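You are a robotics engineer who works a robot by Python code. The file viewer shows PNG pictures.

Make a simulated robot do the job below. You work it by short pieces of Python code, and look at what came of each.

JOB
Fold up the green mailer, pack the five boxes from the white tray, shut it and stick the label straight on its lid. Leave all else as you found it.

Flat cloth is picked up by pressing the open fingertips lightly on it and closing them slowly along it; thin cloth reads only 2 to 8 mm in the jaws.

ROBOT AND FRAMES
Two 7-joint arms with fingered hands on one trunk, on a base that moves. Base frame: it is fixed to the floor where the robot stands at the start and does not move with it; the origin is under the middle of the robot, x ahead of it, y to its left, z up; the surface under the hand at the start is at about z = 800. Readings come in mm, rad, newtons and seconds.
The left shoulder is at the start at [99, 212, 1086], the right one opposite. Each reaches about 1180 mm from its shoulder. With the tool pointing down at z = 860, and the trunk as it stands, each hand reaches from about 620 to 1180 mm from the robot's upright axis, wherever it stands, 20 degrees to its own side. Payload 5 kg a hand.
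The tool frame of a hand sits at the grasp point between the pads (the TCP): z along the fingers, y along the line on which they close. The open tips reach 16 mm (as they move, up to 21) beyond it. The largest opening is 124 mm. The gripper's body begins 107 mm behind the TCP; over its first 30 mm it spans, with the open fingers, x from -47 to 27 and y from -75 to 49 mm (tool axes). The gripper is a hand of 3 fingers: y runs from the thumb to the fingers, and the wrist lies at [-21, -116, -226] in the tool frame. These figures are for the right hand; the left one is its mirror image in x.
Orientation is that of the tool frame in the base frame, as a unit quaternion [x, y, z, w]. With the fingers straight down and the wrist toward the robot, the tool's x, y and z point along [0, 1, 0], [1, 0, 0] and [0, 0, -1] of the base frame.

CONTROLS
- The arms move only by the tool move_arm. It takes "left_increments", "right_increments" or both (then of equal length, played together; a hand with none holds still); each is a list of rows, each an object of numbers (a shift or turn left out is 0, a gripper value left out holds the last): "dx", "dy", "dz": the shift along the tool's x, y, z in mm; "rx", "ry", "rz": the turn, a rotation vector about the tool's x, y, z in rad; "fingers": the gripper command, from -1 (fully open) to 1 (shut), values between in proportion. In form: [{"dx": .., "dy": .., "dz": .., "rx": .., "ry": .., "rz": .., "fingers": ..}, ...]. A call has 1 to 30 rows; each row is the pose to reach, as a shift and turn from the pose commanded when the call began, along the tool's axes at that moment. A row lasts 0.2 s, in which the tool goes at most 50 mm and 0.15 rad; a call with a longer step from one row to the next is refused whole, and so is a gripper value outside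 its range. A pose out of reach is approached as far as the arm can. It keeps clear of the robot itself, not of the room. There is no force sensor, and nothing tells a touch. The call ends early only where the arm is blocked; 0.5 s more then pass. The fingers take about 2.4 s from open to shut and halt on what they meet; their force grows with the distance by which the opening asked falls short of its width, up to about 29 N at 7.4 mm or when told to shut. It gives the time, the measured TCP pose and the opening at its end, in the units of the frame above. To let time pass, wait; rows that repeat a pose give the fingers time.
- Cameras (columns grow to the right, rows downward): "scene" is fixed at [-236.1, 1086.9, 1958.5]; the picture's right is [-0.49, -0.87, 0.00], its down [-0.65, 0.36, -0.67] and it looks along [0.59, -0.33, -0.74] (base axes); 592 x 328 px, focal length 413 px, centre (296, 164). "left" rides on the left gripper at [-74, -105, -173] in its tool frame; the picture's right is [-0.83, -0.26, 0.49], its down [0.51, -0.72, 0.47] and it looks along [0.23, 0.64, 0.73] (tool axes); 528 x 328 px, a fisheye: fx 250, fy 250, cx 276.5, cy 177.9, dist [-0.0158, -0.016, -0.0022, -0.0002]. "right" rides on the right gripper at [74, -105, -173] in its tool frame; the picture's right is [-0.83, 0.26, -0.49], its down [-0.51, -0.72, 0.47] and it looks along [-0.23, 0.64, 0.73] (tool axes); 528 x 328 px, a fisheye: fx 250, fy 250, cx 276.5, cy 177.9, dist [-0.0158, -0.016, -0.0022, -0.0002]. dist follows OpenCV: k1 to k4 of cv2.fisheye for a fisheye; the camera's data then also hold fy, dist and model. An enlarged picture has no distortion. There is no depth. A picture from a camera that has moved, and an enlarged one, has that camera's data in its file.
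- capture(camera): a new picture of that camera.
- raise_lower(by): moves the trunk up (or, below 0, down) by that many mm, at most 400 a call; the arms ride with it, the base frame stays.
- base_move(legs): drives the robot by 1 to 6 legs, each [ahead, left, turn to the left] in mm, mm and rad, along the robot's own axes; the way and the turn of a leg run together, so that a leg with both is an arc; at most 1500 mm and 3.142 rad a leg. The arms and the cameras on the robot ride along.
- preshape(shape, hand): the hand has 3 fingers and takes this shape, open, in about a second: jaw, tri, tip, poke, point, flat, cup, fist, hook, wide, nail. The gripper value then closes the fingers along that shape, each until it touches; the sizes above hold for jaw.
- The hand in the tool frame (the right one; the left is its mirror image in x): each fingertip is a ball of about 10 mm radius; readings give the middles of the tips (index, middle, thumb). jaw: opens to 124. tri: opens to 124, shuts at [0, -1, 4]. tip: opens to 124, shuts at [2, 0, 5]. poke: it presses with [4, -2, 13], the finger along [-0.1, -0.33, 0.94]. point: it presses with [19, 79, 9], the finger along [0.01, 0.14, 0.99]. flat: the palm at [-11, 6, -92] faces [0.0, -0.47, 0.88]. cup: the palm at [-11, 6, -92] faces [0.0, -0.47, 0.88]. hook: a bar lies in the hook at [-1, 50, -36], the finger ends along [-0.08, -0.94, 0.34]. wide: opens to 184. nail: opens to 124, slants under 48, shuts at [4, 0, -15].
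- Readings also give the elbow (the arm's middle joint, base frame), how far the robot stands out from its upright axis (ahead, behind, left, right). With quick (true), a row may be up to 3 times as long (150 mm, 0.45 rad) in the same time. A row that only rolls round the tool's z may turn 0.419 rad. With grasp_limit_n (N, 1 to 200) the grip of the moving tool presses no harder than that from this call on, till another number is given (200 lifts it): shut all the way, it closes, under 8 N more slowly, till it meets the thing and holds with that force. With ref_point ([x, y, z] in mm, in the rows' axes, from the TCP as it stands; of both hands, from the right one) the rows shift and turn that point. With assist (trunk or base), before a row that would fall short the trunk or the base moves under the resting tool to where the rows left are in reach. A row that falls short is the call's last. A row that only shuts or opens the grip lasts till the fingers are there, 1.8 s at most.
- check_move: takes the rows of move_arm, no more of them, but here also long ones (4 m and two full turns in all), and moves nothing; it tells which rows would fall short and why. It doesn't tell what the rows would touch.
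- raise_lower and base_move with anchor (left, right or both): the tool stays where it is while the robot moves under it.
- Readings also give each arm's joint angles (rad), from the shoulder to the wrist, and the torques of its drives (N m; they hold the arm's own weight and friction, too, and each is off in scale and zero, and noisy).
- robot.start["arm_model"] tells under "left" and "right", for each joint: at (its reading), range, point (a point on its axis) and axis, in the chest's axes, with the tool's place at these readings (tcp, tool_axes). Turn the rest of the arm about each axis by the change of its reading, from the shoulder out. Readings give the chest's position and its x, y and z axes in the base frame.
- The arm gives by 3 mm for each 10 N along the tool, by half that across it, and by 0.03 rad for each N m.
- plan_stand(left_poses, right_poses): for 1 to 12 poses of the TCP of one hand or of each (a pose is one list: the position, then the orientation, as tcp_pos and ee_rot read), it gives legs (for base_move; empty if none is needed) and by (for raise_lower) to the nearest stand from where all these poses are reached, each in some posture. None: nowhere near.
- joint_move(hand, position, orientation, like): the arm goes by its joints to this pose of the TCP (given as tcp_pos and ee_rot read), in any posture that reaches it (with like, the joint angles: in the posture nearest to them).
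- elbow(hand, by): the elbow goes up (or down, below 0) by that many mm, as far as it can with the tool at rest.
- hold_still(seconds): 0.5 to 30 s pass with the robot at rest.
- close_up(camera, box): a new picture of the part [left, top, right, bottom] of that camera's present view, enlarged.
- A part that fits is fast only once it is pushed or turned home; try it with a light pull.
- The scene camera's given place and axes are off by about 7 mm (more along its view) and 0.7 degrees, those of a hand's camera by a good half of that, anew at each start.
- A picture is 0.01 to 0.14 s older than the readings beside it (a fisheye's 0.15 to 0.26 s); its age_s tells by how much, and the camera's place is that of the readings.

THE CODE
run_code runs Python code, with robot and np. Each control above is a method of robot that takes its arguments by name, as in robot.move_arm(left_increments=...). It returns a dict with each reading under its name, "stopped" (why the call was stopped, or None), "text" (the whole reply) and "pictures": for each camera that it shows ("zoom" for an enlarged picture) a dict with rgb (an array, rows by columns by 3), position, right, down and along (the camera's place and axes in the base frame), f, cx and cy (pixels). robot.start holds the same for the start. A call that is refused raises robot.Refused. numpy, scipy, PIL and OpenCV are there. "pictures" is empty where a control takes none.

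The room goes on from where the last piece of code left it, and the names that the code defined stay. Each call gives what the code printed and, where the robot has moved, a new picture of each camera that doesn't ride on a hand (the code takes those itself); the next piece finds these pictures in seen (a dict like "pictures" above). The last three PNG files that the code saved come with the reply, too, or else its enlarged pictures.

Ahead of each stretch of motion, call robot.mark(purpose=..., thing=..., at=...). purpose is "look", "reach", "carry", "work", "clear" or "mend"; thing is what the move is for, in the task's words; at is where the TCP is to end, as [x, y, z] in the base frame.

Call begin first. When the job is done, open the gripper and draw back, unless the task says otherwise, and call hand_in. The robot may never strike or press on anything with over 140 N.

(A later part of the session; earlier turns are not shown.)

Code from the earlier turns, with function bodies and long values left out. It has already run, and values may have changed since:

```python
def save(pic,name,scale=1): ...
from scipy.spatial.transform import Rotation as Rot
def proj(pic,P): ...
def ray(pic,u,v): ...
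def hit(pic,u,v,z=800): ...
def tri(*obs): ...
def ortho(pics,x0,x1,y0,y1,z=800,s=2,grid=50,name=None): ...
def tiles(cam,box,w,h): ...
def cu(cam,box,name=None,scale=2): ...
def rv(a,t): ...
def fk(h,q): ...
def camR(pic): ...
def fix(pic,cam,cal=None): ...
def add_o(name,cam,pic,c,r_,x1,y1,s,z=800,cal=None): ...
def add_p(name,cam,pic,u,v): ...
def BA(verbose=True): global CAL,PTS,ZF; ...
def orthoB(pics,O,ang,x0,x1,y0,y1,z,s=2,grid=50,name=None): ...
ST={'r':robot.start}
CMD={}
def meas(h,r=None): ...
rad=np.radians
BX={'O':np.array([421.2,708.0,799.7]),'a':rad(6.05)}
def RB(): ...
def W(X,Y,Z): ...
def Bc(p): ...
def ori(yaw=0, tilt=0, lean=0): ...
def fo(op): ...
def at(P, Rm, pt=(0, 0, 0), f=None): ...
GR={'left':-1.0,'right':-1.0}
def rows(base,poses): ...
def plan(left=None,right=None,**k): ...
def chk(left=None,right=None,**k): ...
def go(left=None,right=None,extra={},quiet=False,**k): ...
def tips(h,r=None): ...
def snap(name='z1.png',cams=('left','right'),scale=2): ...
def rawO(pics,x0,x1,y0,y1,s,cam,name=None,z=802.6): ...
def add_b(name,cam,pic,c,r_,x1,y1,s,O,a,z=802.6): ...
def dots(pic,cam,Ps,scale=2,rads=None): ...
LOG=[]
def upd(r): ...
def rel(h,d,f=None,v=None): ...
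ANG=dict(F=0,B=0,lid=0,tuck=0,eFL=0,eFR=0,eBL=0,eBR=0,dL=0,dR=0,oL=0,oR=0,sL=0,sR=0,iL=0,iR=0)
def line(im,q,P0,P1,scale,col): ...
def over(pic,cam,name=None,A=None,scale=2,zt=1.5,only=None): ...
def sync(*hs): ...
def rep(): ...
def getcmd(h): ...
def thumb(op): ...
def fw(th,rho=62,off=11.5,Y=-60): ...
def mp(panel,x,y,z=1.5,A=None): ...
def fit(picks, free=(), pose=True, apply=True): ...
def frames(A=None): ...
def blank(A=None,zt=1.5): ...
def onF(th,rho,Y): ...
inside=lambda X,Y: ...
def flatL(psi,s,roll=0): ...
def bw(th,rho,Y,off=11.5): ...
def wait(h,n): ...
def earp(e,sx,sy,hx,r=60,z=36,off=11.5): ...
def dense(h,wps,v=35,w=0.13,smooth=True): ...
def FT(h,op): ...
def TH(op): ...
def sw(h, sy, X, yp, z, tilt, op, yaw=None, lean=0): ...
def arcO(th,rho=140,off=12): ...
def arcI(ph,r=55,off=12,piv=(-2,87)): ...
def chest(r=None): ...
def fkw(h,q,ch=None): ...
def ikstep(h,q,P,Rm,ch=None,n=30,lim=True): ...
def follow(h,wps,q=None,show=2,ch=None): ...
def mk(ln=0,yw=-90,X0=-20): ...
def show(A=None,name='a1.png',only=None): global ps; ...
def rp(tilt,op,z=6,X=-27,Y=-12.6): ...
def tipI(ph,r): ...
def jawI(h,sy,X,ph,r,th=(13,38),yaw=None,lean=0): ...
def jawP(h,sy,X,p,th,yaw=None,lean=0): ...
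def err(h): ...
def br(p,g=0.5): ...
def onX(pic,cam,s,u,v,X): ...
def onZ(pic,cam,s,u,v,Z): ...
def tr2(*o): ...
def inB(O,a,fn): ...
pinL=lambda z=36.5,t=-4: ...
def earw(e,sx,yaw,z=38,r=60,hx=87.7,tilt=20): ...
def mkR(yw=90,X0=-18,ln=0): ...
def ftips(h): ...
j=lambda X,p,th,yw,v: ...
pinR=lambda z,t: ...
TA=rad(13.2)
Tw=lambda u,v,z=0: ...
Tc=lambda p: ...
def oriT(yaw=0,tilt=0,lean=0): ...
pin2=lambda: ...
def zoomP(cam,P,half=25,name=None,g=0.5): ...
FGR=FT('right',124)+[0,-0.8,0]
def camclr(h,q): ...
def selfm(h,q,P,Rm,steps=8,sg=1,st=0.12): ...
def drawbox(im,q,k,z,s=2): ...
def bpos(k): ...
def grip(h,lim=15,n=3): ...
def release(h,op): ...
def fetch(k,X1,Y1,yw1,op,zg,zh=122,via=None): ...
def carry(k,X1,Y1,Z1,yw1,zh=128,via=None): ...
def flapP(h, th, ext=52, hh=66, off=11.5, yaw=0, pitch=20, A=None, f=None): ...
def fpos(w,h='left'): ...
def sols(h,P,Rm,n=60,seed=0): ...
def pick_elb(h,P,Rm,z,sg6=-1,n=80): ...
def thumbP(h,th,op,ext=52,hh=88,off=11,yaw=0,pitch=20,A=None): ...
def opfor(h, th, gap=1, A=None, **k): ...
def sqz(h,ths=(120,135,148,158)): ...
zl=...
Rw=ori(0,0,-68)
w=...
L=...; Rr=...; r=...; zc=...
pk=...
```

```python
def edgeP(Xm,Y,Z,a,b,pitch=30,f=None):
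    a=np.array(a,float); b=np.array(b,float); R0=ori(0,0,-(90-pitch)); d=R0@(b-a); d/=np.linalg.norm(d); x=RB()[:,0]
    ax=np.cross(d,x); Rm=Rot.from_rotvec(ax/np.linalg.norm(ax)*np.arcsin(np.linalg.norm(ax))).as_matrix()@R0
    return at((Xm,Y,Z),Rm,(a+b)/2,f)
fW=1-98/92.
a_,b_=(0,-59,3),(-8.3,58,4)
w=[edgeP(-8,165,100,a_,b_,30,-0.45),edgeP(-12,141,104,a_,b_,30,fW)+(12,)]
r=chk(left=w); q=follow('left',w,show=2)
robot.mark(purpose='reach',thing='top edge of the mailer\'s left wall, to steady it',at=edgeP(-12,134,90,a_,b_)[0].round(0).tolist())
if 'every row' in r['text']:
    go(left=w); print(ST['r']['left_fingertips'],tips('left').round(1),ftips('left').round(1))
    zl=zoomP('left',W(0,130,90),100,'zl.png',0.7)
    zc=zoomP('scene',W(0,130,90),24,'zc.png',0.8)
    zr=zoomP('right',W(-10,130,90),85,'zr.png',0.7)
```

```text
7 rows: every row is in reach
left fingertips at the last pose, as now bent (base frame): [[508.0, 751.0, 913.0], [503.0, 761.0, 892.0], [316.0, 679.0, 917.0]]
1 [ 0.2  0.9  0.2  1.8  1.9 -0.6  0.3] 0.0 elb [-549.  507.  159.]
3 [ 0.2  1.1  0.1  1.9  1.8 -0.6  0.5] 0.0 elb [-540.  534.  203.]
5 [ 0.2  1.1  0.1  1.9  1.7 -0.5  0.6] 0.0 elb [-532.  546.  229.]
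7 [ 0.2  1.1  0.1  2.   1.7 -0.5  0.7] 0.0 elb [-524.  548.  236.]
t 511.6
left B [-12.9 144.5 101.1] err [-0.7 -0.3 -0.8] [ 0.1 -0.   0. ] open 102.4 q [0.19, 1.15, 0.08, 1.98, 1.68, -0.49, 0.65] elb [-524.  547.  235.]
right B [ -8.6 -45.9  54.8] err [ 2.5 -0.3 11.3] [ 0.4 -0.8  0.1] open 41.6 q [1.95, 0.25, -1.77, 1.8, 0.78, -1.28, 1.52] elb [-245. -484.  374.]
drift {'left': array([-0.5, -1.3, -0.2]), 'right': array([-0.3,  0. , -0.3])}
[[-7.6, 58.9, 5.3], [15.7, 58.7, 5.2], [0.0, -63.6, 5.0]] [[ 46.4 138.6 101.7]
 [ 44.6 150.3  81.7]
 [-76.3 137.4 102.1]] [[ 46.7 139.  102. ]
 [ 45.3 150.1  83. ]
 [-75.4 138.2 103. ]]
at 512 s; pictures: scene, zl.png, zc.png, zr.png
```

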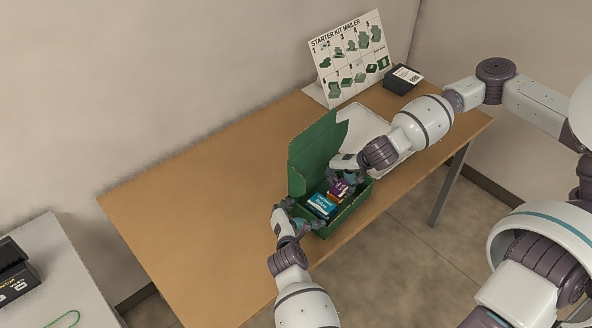

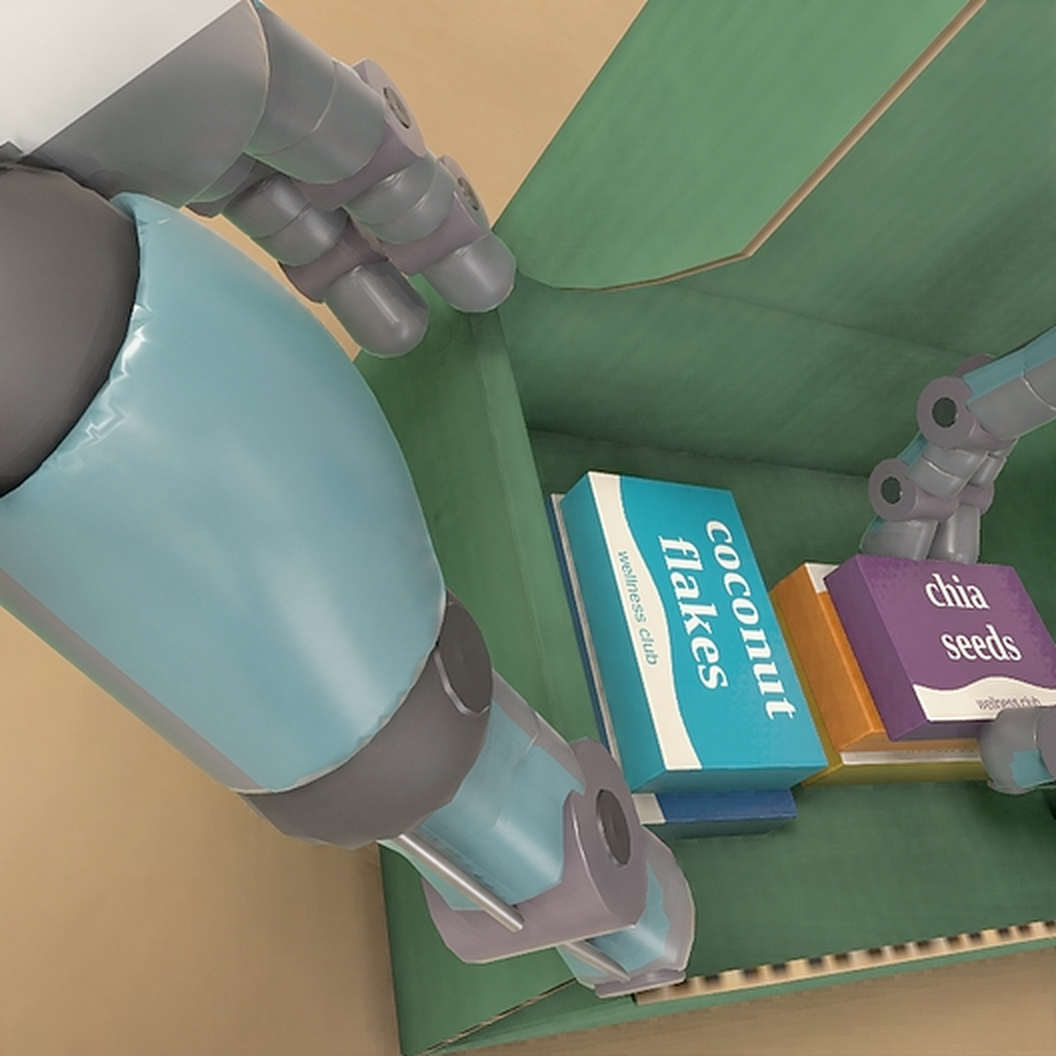

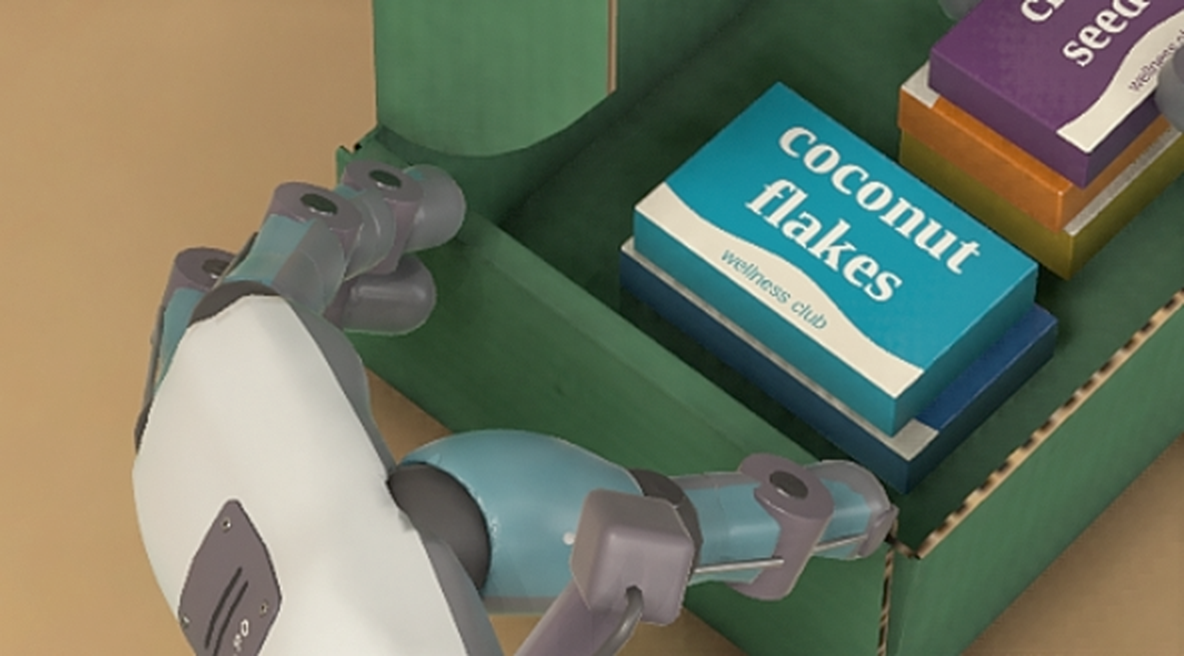

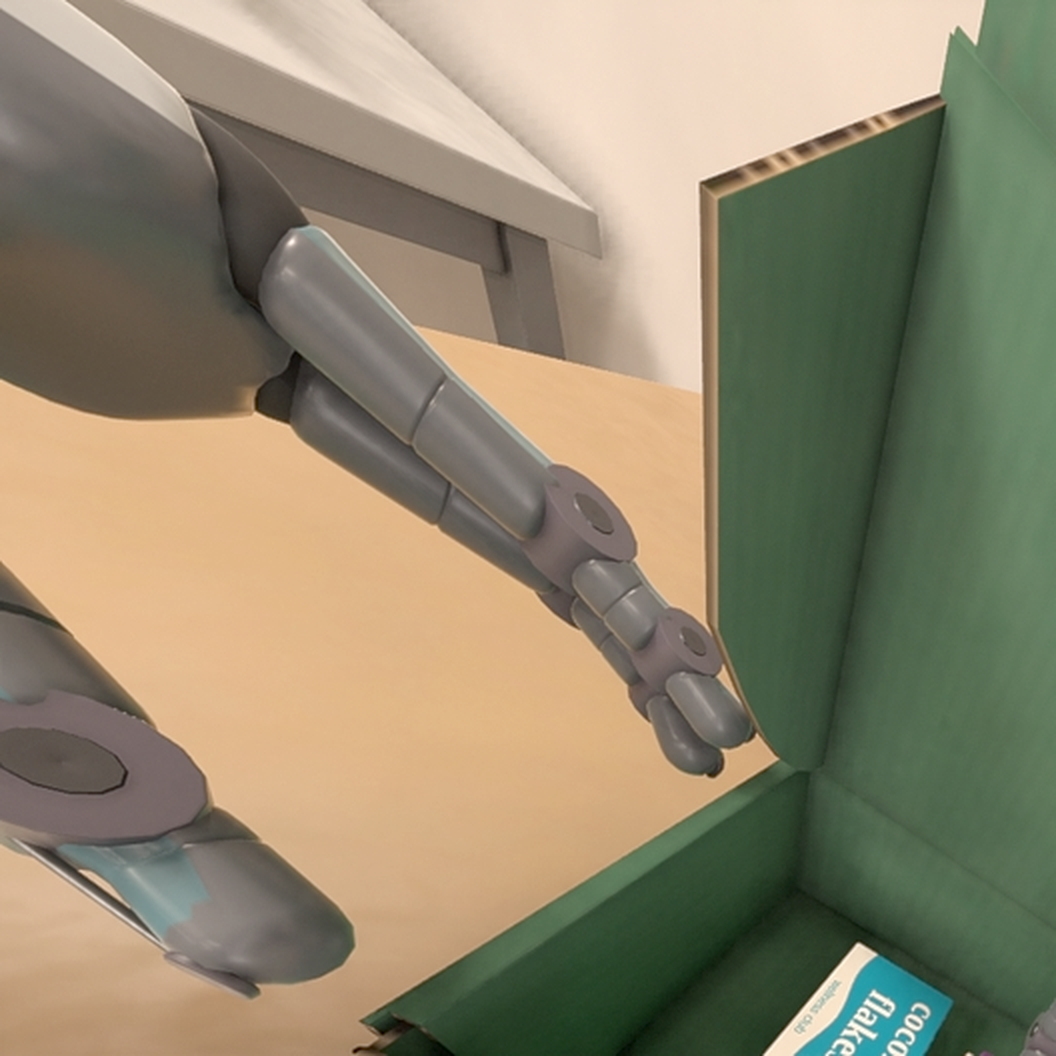

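```python
print('idx',tr2((zr,'right',2,724,722),(zl,'left',2,476,272),(zc,'scene',2,425,208)))
print('thb',tr2((zr,'right',2,297,928),(zl,'left',2,640,915),(zc,'scene',2,850,508)))
print('flap corner',tr2((zr,'right',2,712,628),(zl,'left',2,747,255),(zc,'scene',2,612,92)))
print('outer wall front top',tr2((zr,'right',2,359,1020),(zc,'scene',2,886,541)))
for Z in (84,86):
  print(Z,'L in',[onZ(zl,'left',2,u,v,Z).round(1).tolist() for u,v in [(508,350),(560,575)]],'L out',[onZ(zl,'left',2,u,v,Z).round(1).tolist() for u,v in [(470,335),(548,705)]])
  print(Z,'R out',[onZ(zr,'right',2,u,v,Z).round(1).tolist() for u,v in [(776,762),(570,890),(362,1018)]])
z1=zoomP('right',W(20,125,90),30,'z1.png',0.7)
```

```text
idx (array([ 46.8, 139.9, 103.3]), array([1.2, 2.2, 1.2]))
thb (array([-82. , 139. , 105.8]), array([2.6, 4. , 1.5]))
flap corner (array([ 10. , 117.2, 156.6]), array([0.9, 1.8, 1.3]))
outer wall front top (array([-85.9, 130.1,  88.3]), array([0.7, 0.7]))
84 L in [[39.7, 123.1, 84.0], [-19.2, 123.6, 84.0]] L out [[42.3, 133.0, 84.0], [-46.1, 133.3, 84.0]]
84 R out [[69.1, 132.4, 84.0], [-31.4, 132.5, 84.0], [-85.1, 132.7, 84.0]]
86 L in [[37.9, 124.6, 86.0], [-20.4, 125.1, 86.0]] L out [[40.4, 134.4, 86.0], [-46.9, 134.7, 86.0]]
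86 R out [[66.7, 131.0, 86.0], [-32.5, 131.1, 86.0], [-85.5, 131.4, 86.0]]
at 512 s; pictures: z1.png
```

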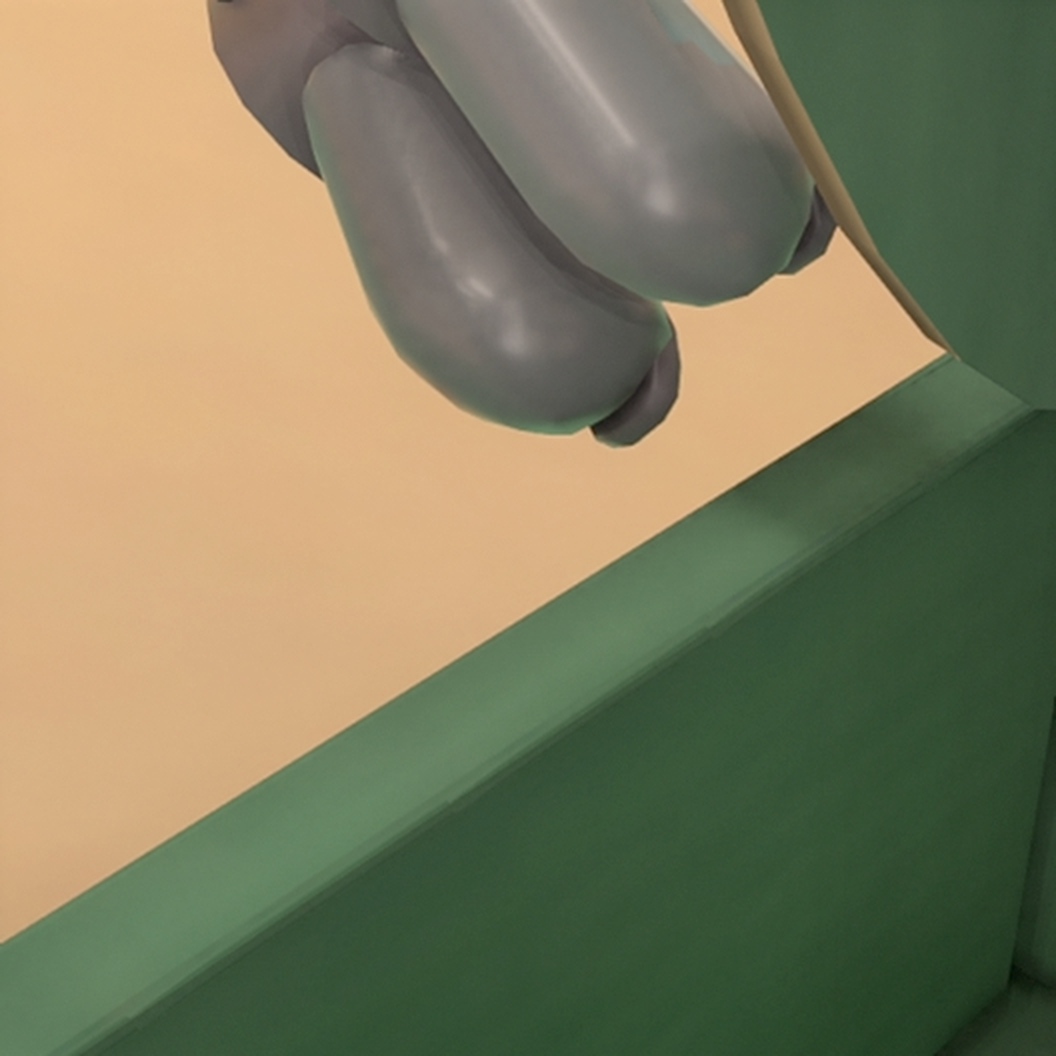

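```python
robot.mark(purpose='work',thing='steady the mailer by its left wall',at=(CMD['left'][0]+RB()@np.array([8,-4.5,-15])).round(0).tolist())
go(left=[rel('left',(8,-4.3,-5),None,8),rel('left',(8,-4.5,-15),None,4)]); print(tips('left').round(1),ST['r']['left_joint torques'],LOG[-2]['left_joint torques'])
zr=zoomP('right',W(-10,130,90),85,'zr.png',0.7)
zl=zoomP('left',W(0,130,90),100,'zl.png',0.7)
```

```text
t 512.9
left B [ -5.2 140.4  89.1] err [-0.9  0.5  2.8] [-0.   0.4 -0. ] open 98.2 q [0.25, 1.13, 0.02, 1.94, 1.67, -0.5, 0.63] elb [-516.  536.  223.]
right B [ -8.8 -45.8  54.8] err [ 2.4 -0.2 11.3] [ 0.4 -0.8  0.1] open 41.6 q [1.95, 0.25, -1.77, 1.8, 0.78, -1.28, 1.52] elb [-245. -484.  374.]
drift {'left': array([ 0. , -0.5, -0.7]), 'right': array([0., 0., 0.])}
[[ 54.4 135.2  90.4]
 [ 52.3 146.3  69.2]
 [-65.3 132.4  93.6]] [13.57, 27.16, 13.61, 6.5, -0.36, 0.59, -0.88] [14.91, 28.1, 17.08, 7.46, 0.38, 1.37, -0.39]
at 513 s; pictures: scene, zr.png, zl.png
```

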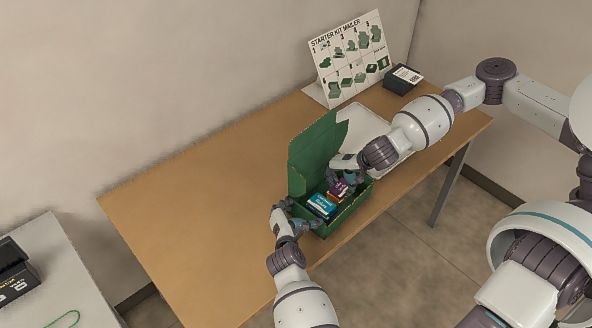

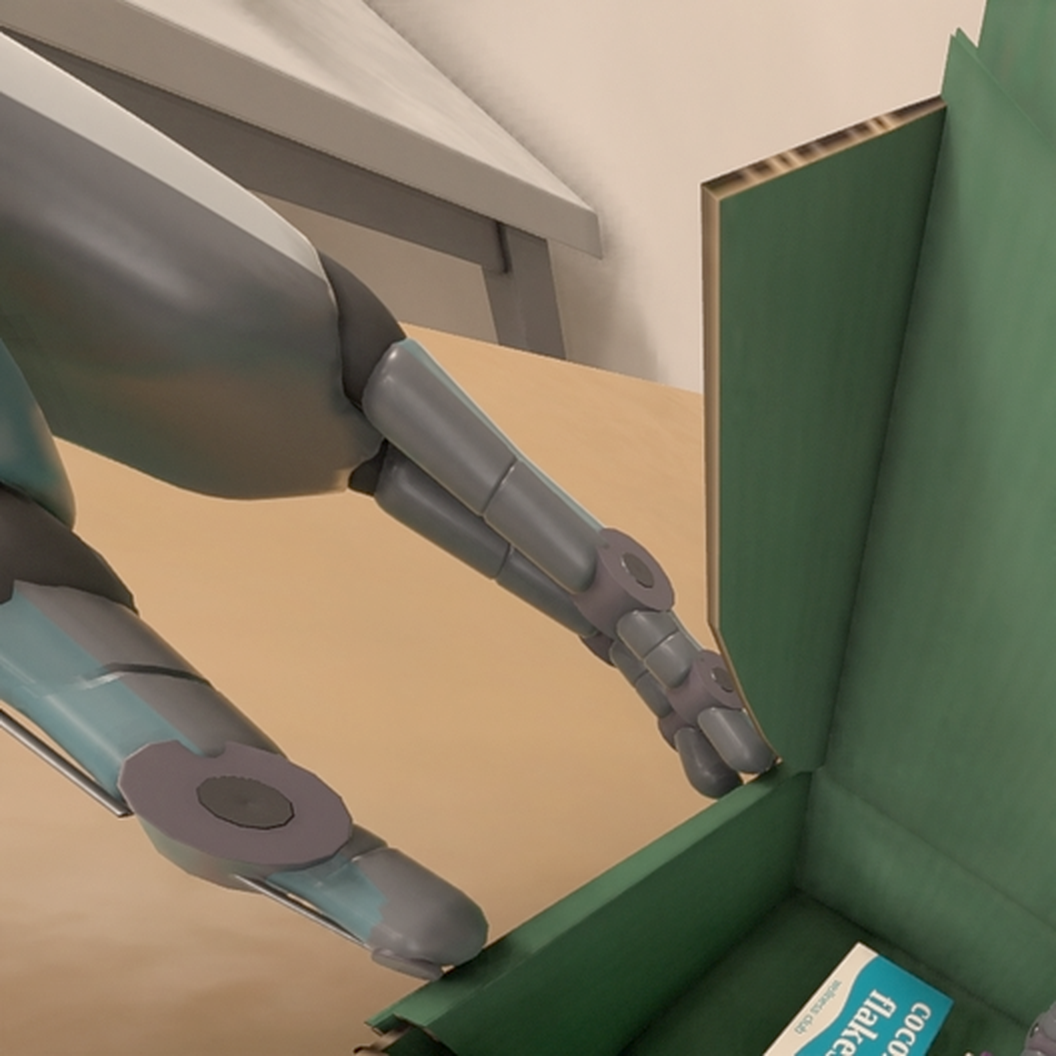

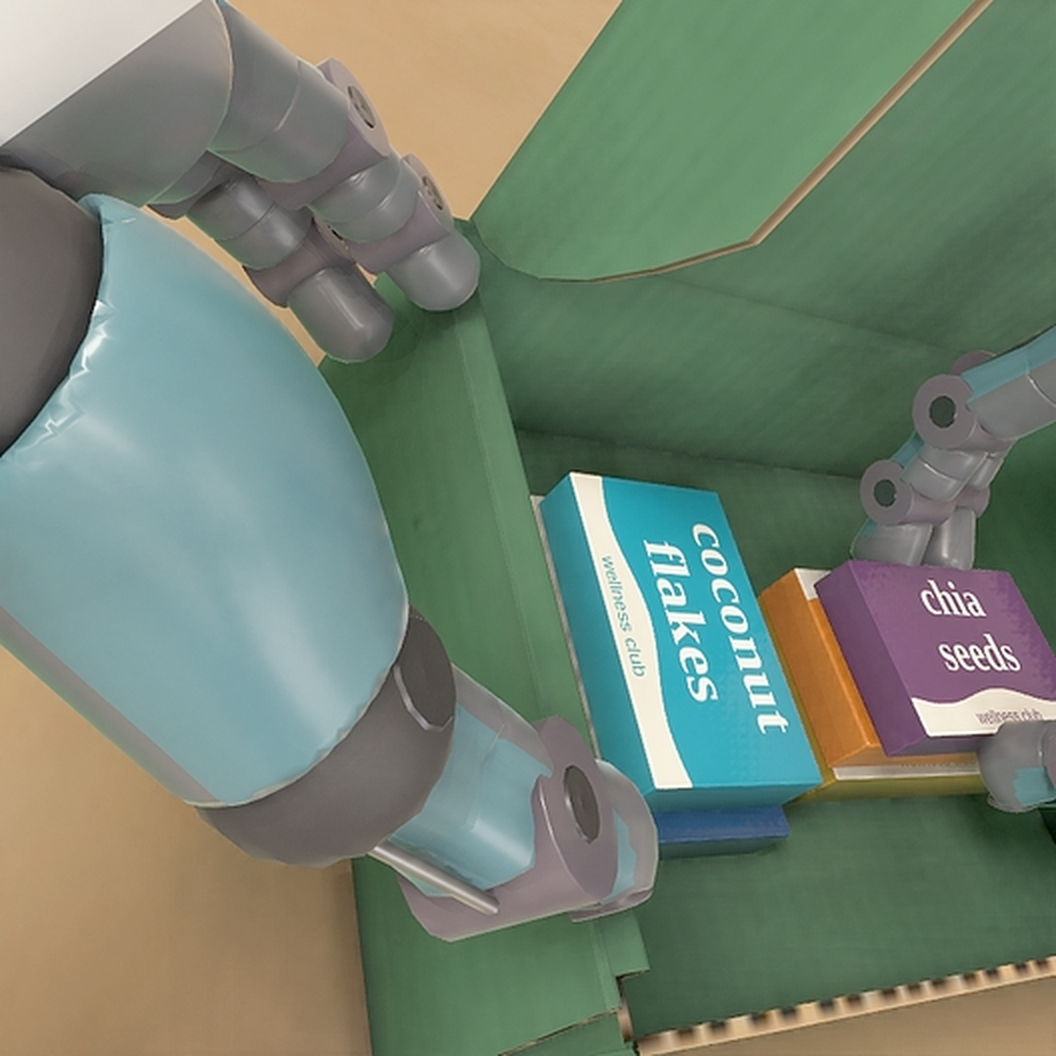

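```python
ANG.update(B=90.5,lid=-1.5,dR=1)
RsR=ori(0,0,70)
p=Bc(CMD['right'][0]); print(p)
wr=[at((p[0],p[1],105),ori(0,0,3),(0,0,0),fo(66)),at((-8,-85,135),ori(0,0,15),(0,0,0),fo(90)),at((45,-215,158),ori(0,0,50),FGR,-1),at((100,-226,152),RsR,FGR,-1),flapP('right',0,ext=55,off=22)+(20,)]
arcR=[flapP('right',t,ext=e,hh=68,off=10.7,A={'B':91,'lid':l})+(10,) for t,e,l in [(2,52,-1),(15,48,6),(28,47,10),(45,48,10),(62,50,7),(80,52,2),(92,53,-1),(102,54,-3)]]
swR=[at((48,-150,158),RsR,FGR,-1)+(20,),at((110,-186,168),RsR,FGR),at((172,-187,171),RsR,FGR),thumbP('right',56,124,off=22)+(20,)]
allw=wr+arcR+swR+sqz('right')
chk(right=allw); q=follow('right',allw,show=3)
```

```text
[-11.2 -45.6  43.5]
52 rows: every row is in reach
right fingertips at the last pose, as now bent (base frame): [[599.0, 539.0, 980.0], [603.0, 530.0, 957.0], [541.0, 513.0, 972.0]]
1 [ 1.9  0.3 -1.8  1.8  0.8 -1.3  1.5] 0.0 elb [-248. -483.  372.]
4 [ 2.   0.3 -1.8  1.8  0.8 -1.3  1.5] 0.0 elb [-250. -491.  384.]
7 [ 2.   0.3 -1.7  1.9  0.8 -1.3  1.5] 0.0 elb [-253. -500.  397.]
10 [ 1.9  0.5 -1.6  1.9  0.9 -1.   1.5] 0.0 elb [-312. -593.  380.]
13 [ 1.8  0.8 -1.6  2.   1.1 -0.6  1.4] 0.0 elb [-433. -698.  357.]
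16 [ 1.7  0.9 -1.5  1.8  1.9 -0.3  0.7] 0.0 elb [-451. -699.  315.]
19 [ 1.6  0.8 -1.4  1.7  2.  -0.2  0.5] 0.0 elb [-426. -669.  278.]
22 [ 1.7  0.8 -1.6  1.8  2.  -0.1  0.6] 0.0 elb [-428. -680.  301.]
25 [ 1.8  0.8 -1.7  1.9  1.9 -0.   0.7] 0.0 elb [-431. -690.  329.]
28 [ 1.9  0.8 -1.9  1.9  2.   0.1  0.7] 0.0 elb [-410. -686.  381.]
31 [ 2.   0.7 -2.1  2.   2.1  0.2  0.7] 0.0 elb [-380. -666.  414.]
34 [ 1.7  0.8 -1.5  1.8  1.9 -0.1  0.8] 0.0 elb [-433. -685.  305.]
37 [ 1.6  0.7 -1.3  1.5  2.  -0.4  0.5] 0.0 elb [-391. -632.  256.]
40 [ 1.6  0.6 -1.3  1.5  2.  -0.3  0.6] 0.0 elb [-371. -616.  260.]
43 [ 1.6  0.6 -1.4  1.6  1.9 -0.2  0.7] 0.0 elb [-373. -627.  278.]
46 [ 1.7  0.7 -1.5  1.6  1.8 -0.2  0.8] 0.0 elb [-368. -632.  301.]
49 [ 1.9  0.6 -1.7  1.7  1.8 -0.   1. ] 0.0 elb [-348. -625.  343.]
52 [ 1.9  0.6 -1.9  1.6  1.8  0.1  1. ] 0.0 elb [-322. -605.  375.]
at 513 s; pictures: scene
```

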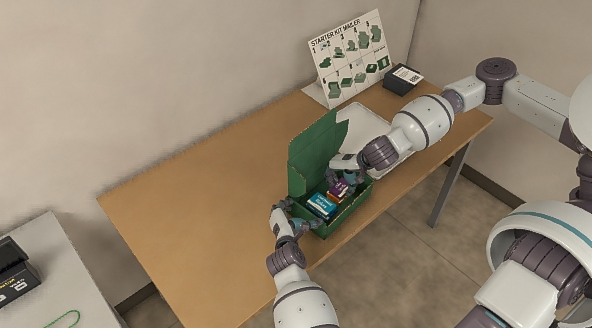

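```python
PT=32; RsR=ori(0,0,90-PT)
wr=[at((p[0]+3,p[1],105),ori(0,0,3),(0,0,0),fo(66)),at((-8,-85,135),ori(0,0,15),(0,0,0),fo(90)),at((45,-215,162),ori(0,0,45),FGR,-1),at((100,-228,160),RsR,FGR,-1),flapP('right',0,ext=55,hh=74,off=22,pitch=PT)+(20,)]
arcR=[flapP('right',t,ext=e,hh=72,off=o,pitch=PT,A={'B':91,'lid':l})+(10,) for t,e,l,o in [(2,53,-1,11),(15,50,6,11),(28,49,10,12),(45,49,10,13),(62,50,7,14),(80,52,2,15),(92,53,-1,15),(104,54,-3,15)]]
r=chk(right=wr+arcR); q=follow('right',wr+arcR,show=3)
if 'every row' in r['text']:
    robot.mark(purpose='clear',thing='box "chia seeds"',at=W(p[0],p[1],105).round(0).tolist())
    go(right=[at((p[0]+3,p[1],57),ori(0,-0.5))+(7,)],left=[rel('left',(0,0,-3),None,2)],quiet=True)
    print(release('right',64))
    robot.mark(purpose='reach',thing='right dust flap of the mailer\'s lid',at=wr[-1][0].round(0).tolist())
    go(right=wr); print(tips('right').round(1),tips('left').round(1))
    Rr=robot.capture(camera='right')['pictures']['right']
    over(Rr,'right','o1.png',only=['lid','dR','dL','tuck','B','oR'])
    zc=zoomP('scene',W(30,0,120),55,None,0.8)
    over(zc,'scene','o2.png',only=['base','F','B','lid','oL','oR','dR','dL','tuck'])
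```

```text
30 rows: every row is in reach
right fingertips at the last pose, as now bent (base frame): [[501.0, 459.0, 967.0], [507.0, 446.0, 947.0], [444.0, 432.0, 961.0]]
1 [ 1.9  0.3 -1.8  1.8  0.8 -1.3  1.5] 0.0 elb [-248. -482.  372.]
4 [ 2.   0.3 -1.8  1.8  0.8 -1.3  1.5] 0.0 elb [-250. -490.  383.]
7 [ 2.   0.3 -1.7  1.9  0.8 -1.3  1.5] 0.0 elb [-252. -497.  397.]
10 [ 1.9  0.5 -1.6  1.9  0.8 -1.1  1.5] 0.0 elb [-306. -586.  383.]
13 [ 1.9  0.9 -1.6  2.   1.1 -0.6  1.4] 0.0 elb [-433. -699.  363.]
16 [ 1.8  0.8 -1.6  1.8  1.7 -0.3  0.8] 0.0 elb [-433. -694.  338.]
19 [ 1.8  0.8 -1.6  1.8  1.4 -0.3  1.2] 0.0 elb [-402. -674.  345.]
22 [ 1.8  0.8 -1.6  1.9  1.2 -0.3  1.3] 0.0 elb [-421. -685.  335.]
25 [ 1.7  0.8 -1.5  1.9  1.1 -0.3  1.4] 0.0 elb [-437. -691.  317.]
28 [ 1.7  0.8 -1.5  2.   1.  -0.4  1.5] 0.0 elb [-436. -685.  298.]
30 [ 1.6  0.8 -1.4  2.   0.9 -0.4  1.6] 0.0 elb [-427. -675.  288.]
62.0
t 519.9
left B [ -4.8 141.2  90.7] err [-0.1  1.   7.4] [-0.3  1.3  0.3] open 96.6 q [0.25, 1.13, 0.02, 1.94, 1.67, -0.5, 0.65] elb [-519.  540.  232.]
right B [  36.6 -175.4  163.8] err [ 0.1 -0.4  1.3] [-0.2 -0.3  0. ] open 118.7 q [1.74, 0.76, -1.52, 1.78, 1.4, -0.33, 1.12] elb [-403. -672.  323.]
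drift {'left': array([-0.4,  0.3, -0. ]), 'right': array([ 0.6, -0.2,  0.6])}
[[ 107.  -167.4  168.4]
 [ 108.4 -178.8  148.2]
 [ -35.8 -173.9  161.7]] [[ 54.3 135.4  90.6]
 [ 52.3 147.4  69.8]
 [-64.6 134.5  94.6]]
at 520 s; pictures: scene, o1.png, o2.png
```

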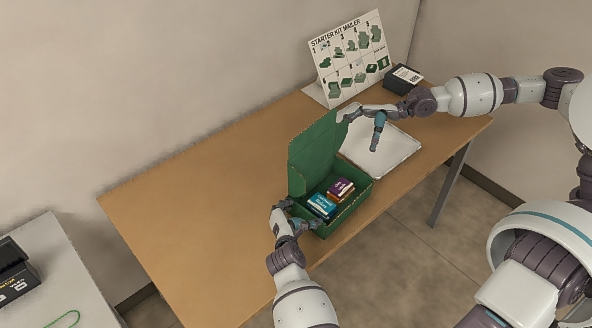

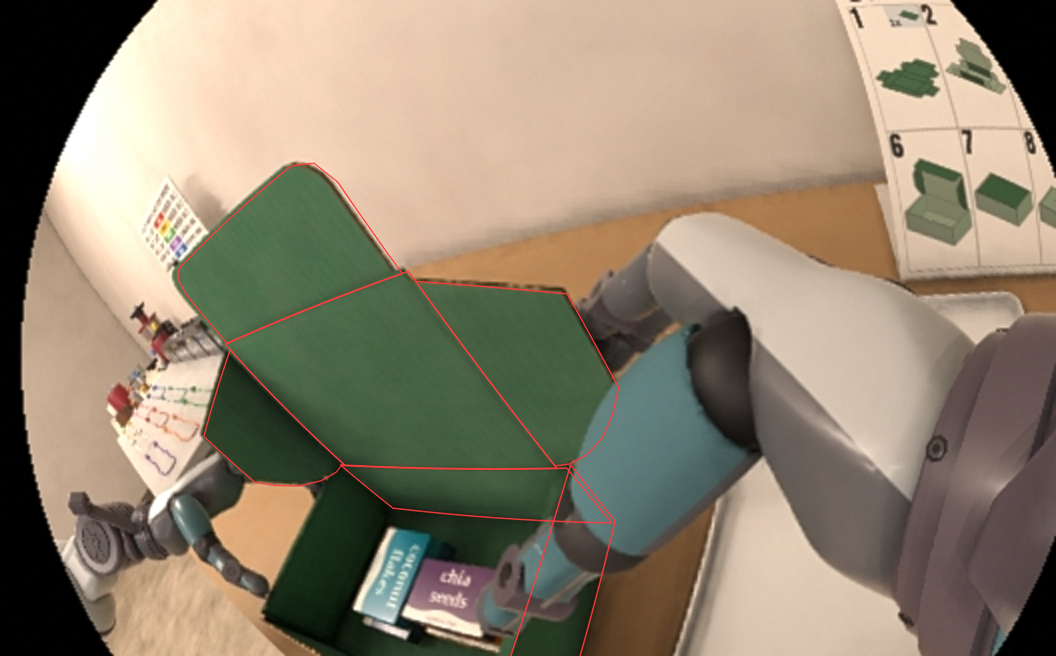

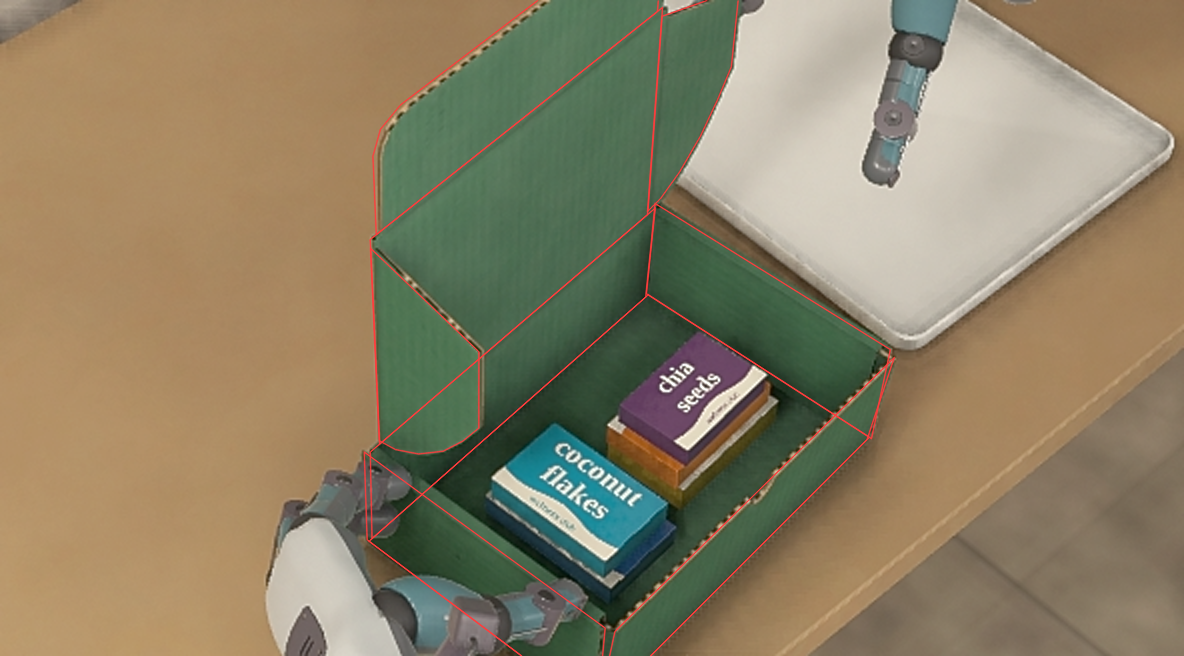

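```python
robot.mark(purpose='work',thing='fold the lid\'s right dust flap in',at=arcR[-1][0].round(0).tolist())
go(right=arcR); print(tips('right').round(1),tips('left').round(1))
zr=zoomP('right',W(60,-60,180),120,None,0.7)
over(zr,'right','o1.png',A={'dR':104,'lid':-3},only=['lid','dR','dL','tuck','B','oR'])
zc=zoomP('scene',W(30,0,140),60,None,0.8)
over(zc,'scene','o2.png',A={'dR':104,'lid':-3},only=['base','F','B','lid','oL','oR','dR','dL','tuck'])
```

```text
t 522.8
left B [ -4.5 140.4  89.6] err [-0.1  0.6  6.4] [-0.4  1.6 -0.2] open 97.7 q [0.26, 1.13, 0.02, 1.94, 1.68, -0.51, 0.64] elb [-512.  541.  225.]
right B [ -38.9 -123.7  162.5] err [ 3.3 -2.3  0.6] [ 0.1 -0.  -0.2] open 117.3 q [1.57, 0.78, -1.36, 2.0, 0.93, -0.47, 1.52] elb [-430. -671.  272.]
drift {'left': array([ 0.3, -0.5, -0. ]), 'right': array([-0.6, -0. , -0.3])}
[[  32.7 -115.7  168.7]
 [  32.9 -127.3  146.5]
 [-111.3 -121.9  160.7]] [[ 54.7 134.1  90. ]
 [ 52.5 146.   68.4]
 [-63.6 134.9  93.2]]
at 524 s; pictures: scene, o1.png, o2.png
```

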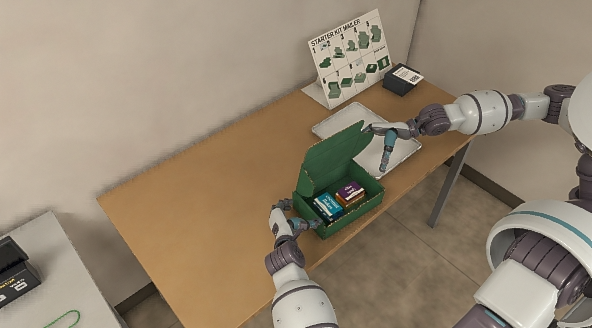

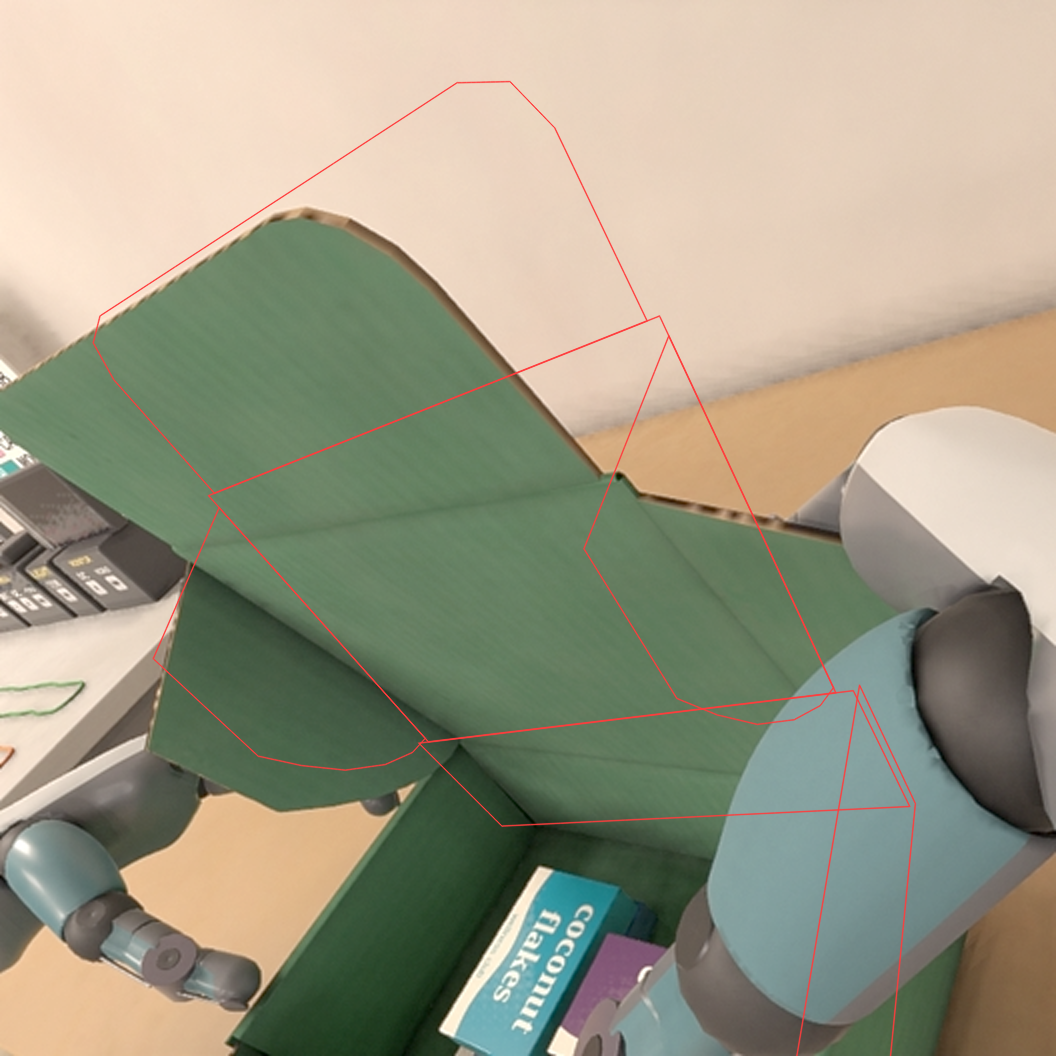

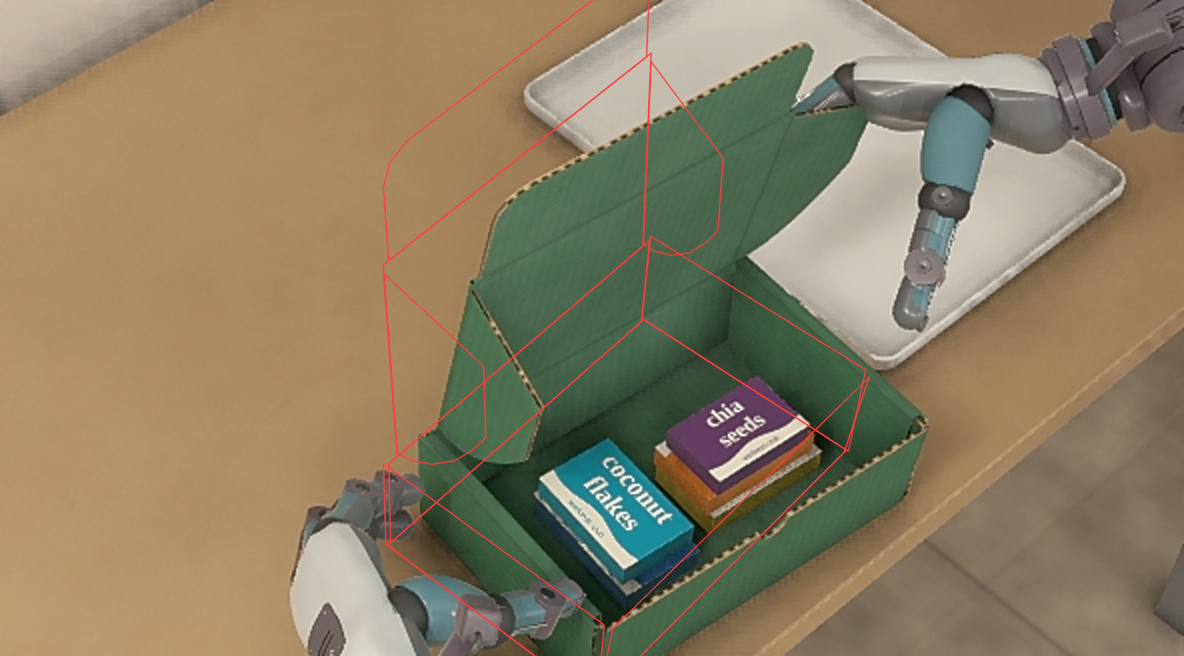

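```python
BXold=dict(BX)
pk=[(zr,'right',2,619,477,'lid',330.5,-118,1.5),(zr,'right',2,173,549,'lid',330.5,118,3),(zr,'right',2,146,750,'dL',298,190,1.5),(zr,'right',2,276,810,'dL',237.5,190,1.5),(zr,'right',2,458,741,'lid',166,118,3),(zr,'right',2,233,1050,'F',-165.5,125.5,1.5),(zr,'right',2,536,824,'base',83,120,3),
(zc,'scene',2,473,282,'lid',330.5,118,1.5),(zc,'scene',2,793,113,'lid',330.5,-118,1.5),(zc,'scene',2,543,409,'dL',298,190,1.5),(zc,'scene',2,925,426,'F',-165.5,-125.5,1.5),(zc,'scene',2,607,630,'F',-165.5,125.5,1.5),(zc,'scene',2,907,493,'base',-86,-129,0),(zc,'scene',2,867,110,'dR',298,-190,1.5)]
ANG['lid']=15; BX['a']-=rad(10)
fit(pk,free=('B','lid','dL','dR'))
print(tips('right').round(1),tips('left').round(1))
for X,Y in [(-86,-129),(-86,129),(86,-129),(86,129)]: print(Tc(W(X,Y,0)).round(0))
print(np.degrees(TA))
over(zc,'scene','o2.png',only=['base','F','B','lid','oL','oR','dR','dL','tuck'])
zl=zoomP('left',W(0,130,90),100,'zl.png',0.7)
```

```text
shift [-21.5 -15.   -1.3] {'B': 92.5, 'lid': 8.7, 'dL': 90.8, 'dR': 8.2} res [1.2 2.7 1.3 2.5 3.6 3.6 4.2 2.6 3.4 1.5 1.6 1.4 4.7 4.5]
pose [457.8 551.2 800. ] 7.940524649638031
[[  75.8  -91.7  168.7]
 [  78.2 -103.   146.5]
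 [ -64.2 -125.9  160.7]] [[ 48.6 157.6  90. ]
 [ 44.1 168.9  68.4]
 [-67.5 135.3  93.2]]
[  17. -296.    0.]
[ 40. -39.   0.]
[ 188. -312.    0.]
[211. -55.   0.]
13.2
at 524 s; pictures: o2.png, zl.png
```

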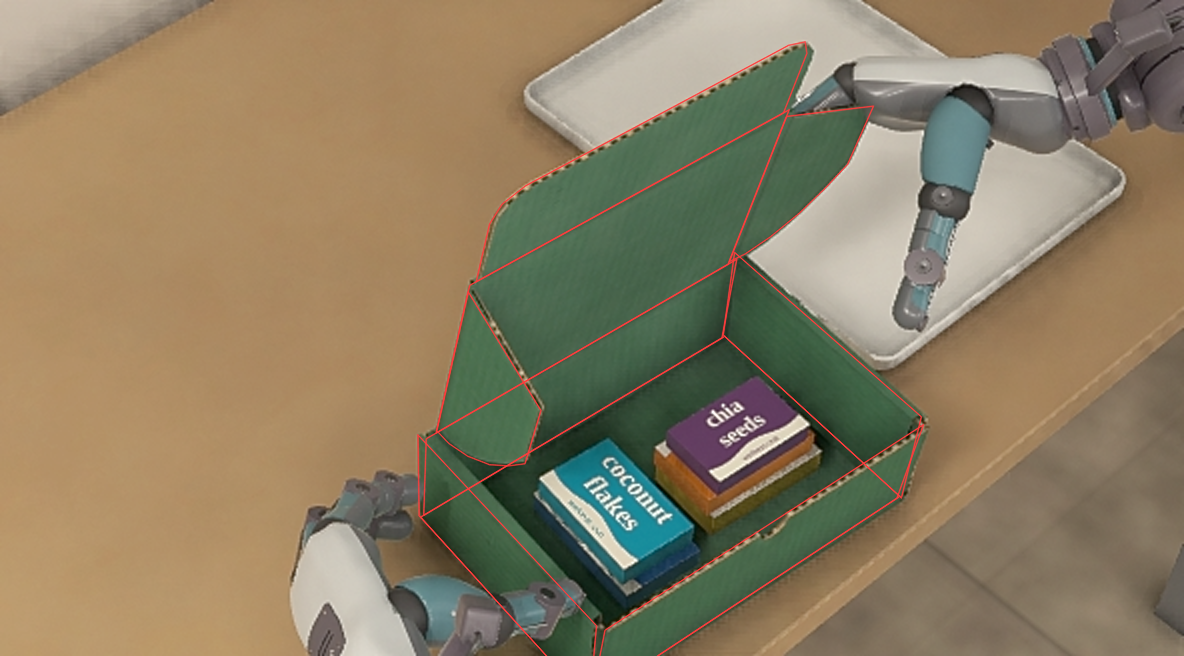

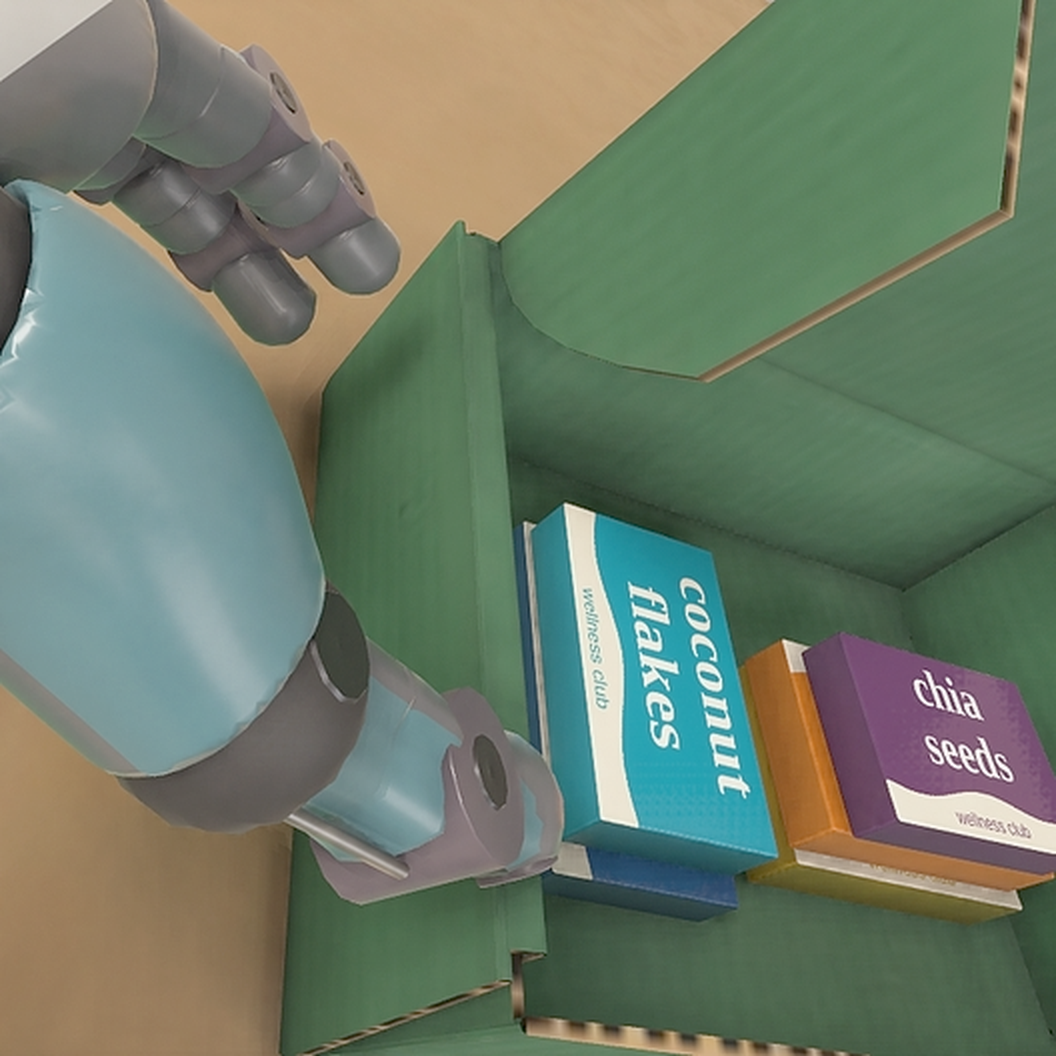

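```python
a_,b_=(0,-59.5,5),(-9.6,58.9,4.3)
wl=[rel('left',(0,0,15),None,8),edgeP(-8,131.5,101,a_,b_,30)+(8,)]
wr=[at((100,-112,160),CMD['right'][1],FGR,-1)+(14,),at((158,-172,160),ori(6,0,90-PT),FGR,-1)+(20,)]
r=chk(left=wl,right=wr)
robot.mark(purpose='mend',thing='hold on the mailer\'s left wall',at=wl[-1][0].round(0).tolist())
if 'every row' in r['text']:
    go(left=wl,right=wr); print(ST['r']['left_fingertips'],tips('left').round(1),tips('right').round(1))
    zl=zoomP('left',W(0,130,90),100,'zl.png',0.7)
    zc=zoomP('scene',W(0,130,90),24,'zc.png',0.8)
    zr=zoomP('right',W(-10,130,90),42,'zr.png',0.7)
```

```text
7 rows: every row is in reach
left fingertips at the last pose, as now bent (base frame): [[490.0, 688.0, 900.0], [487.0, 701.0, 879.0], [373.0, 673.0, 904.0]]
right fingertips at the last pose, as now bent (base frame): [[637.0, 409.0, 971.0], [641.0, 397.0, 949.0], [498.0, 368.0, 964.0]]
t 526.4
left B [ -9.7 139.3  97.9] err [-1.4  1.5 -0.9] [-0.2 -0.1 -0.1] open 97.9 q [0.41, 1.07, -0.03, 1.85, 1.86, -0.74, 0.37] elb [-559.  429.  198.]
right B [  86.6 -180.8  165.2] err [-1.   0.6 -0.3] [-0.2 -0.1  0. ] open 117.6 q [1.68, 0.83, -1.44, 1.86, 1.15, -0.37, 1.36] elb [-269. -745.  307.]
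drift {'left': array([-0.2, -0.1, -0.4]), 'right': array([ 0.2, -0.1,  0.2])}
[[-8.9, 58.7, 4.8], [14.9, 59.0, 4.7], [-0.6, -60.2, 3.5]] [[ 49.5 132.7  99. ]
 [ 47.9 144.6  78.4]
 [-69.7 133.9 101. ]] [[ 156.5 -165.1  169.6]
 [ 158.4 -176.6  149.3]
 [  14.5 -187.   163.4]]
at 533 s; pictures: scene, zl.png, zc.png, zr.png
```

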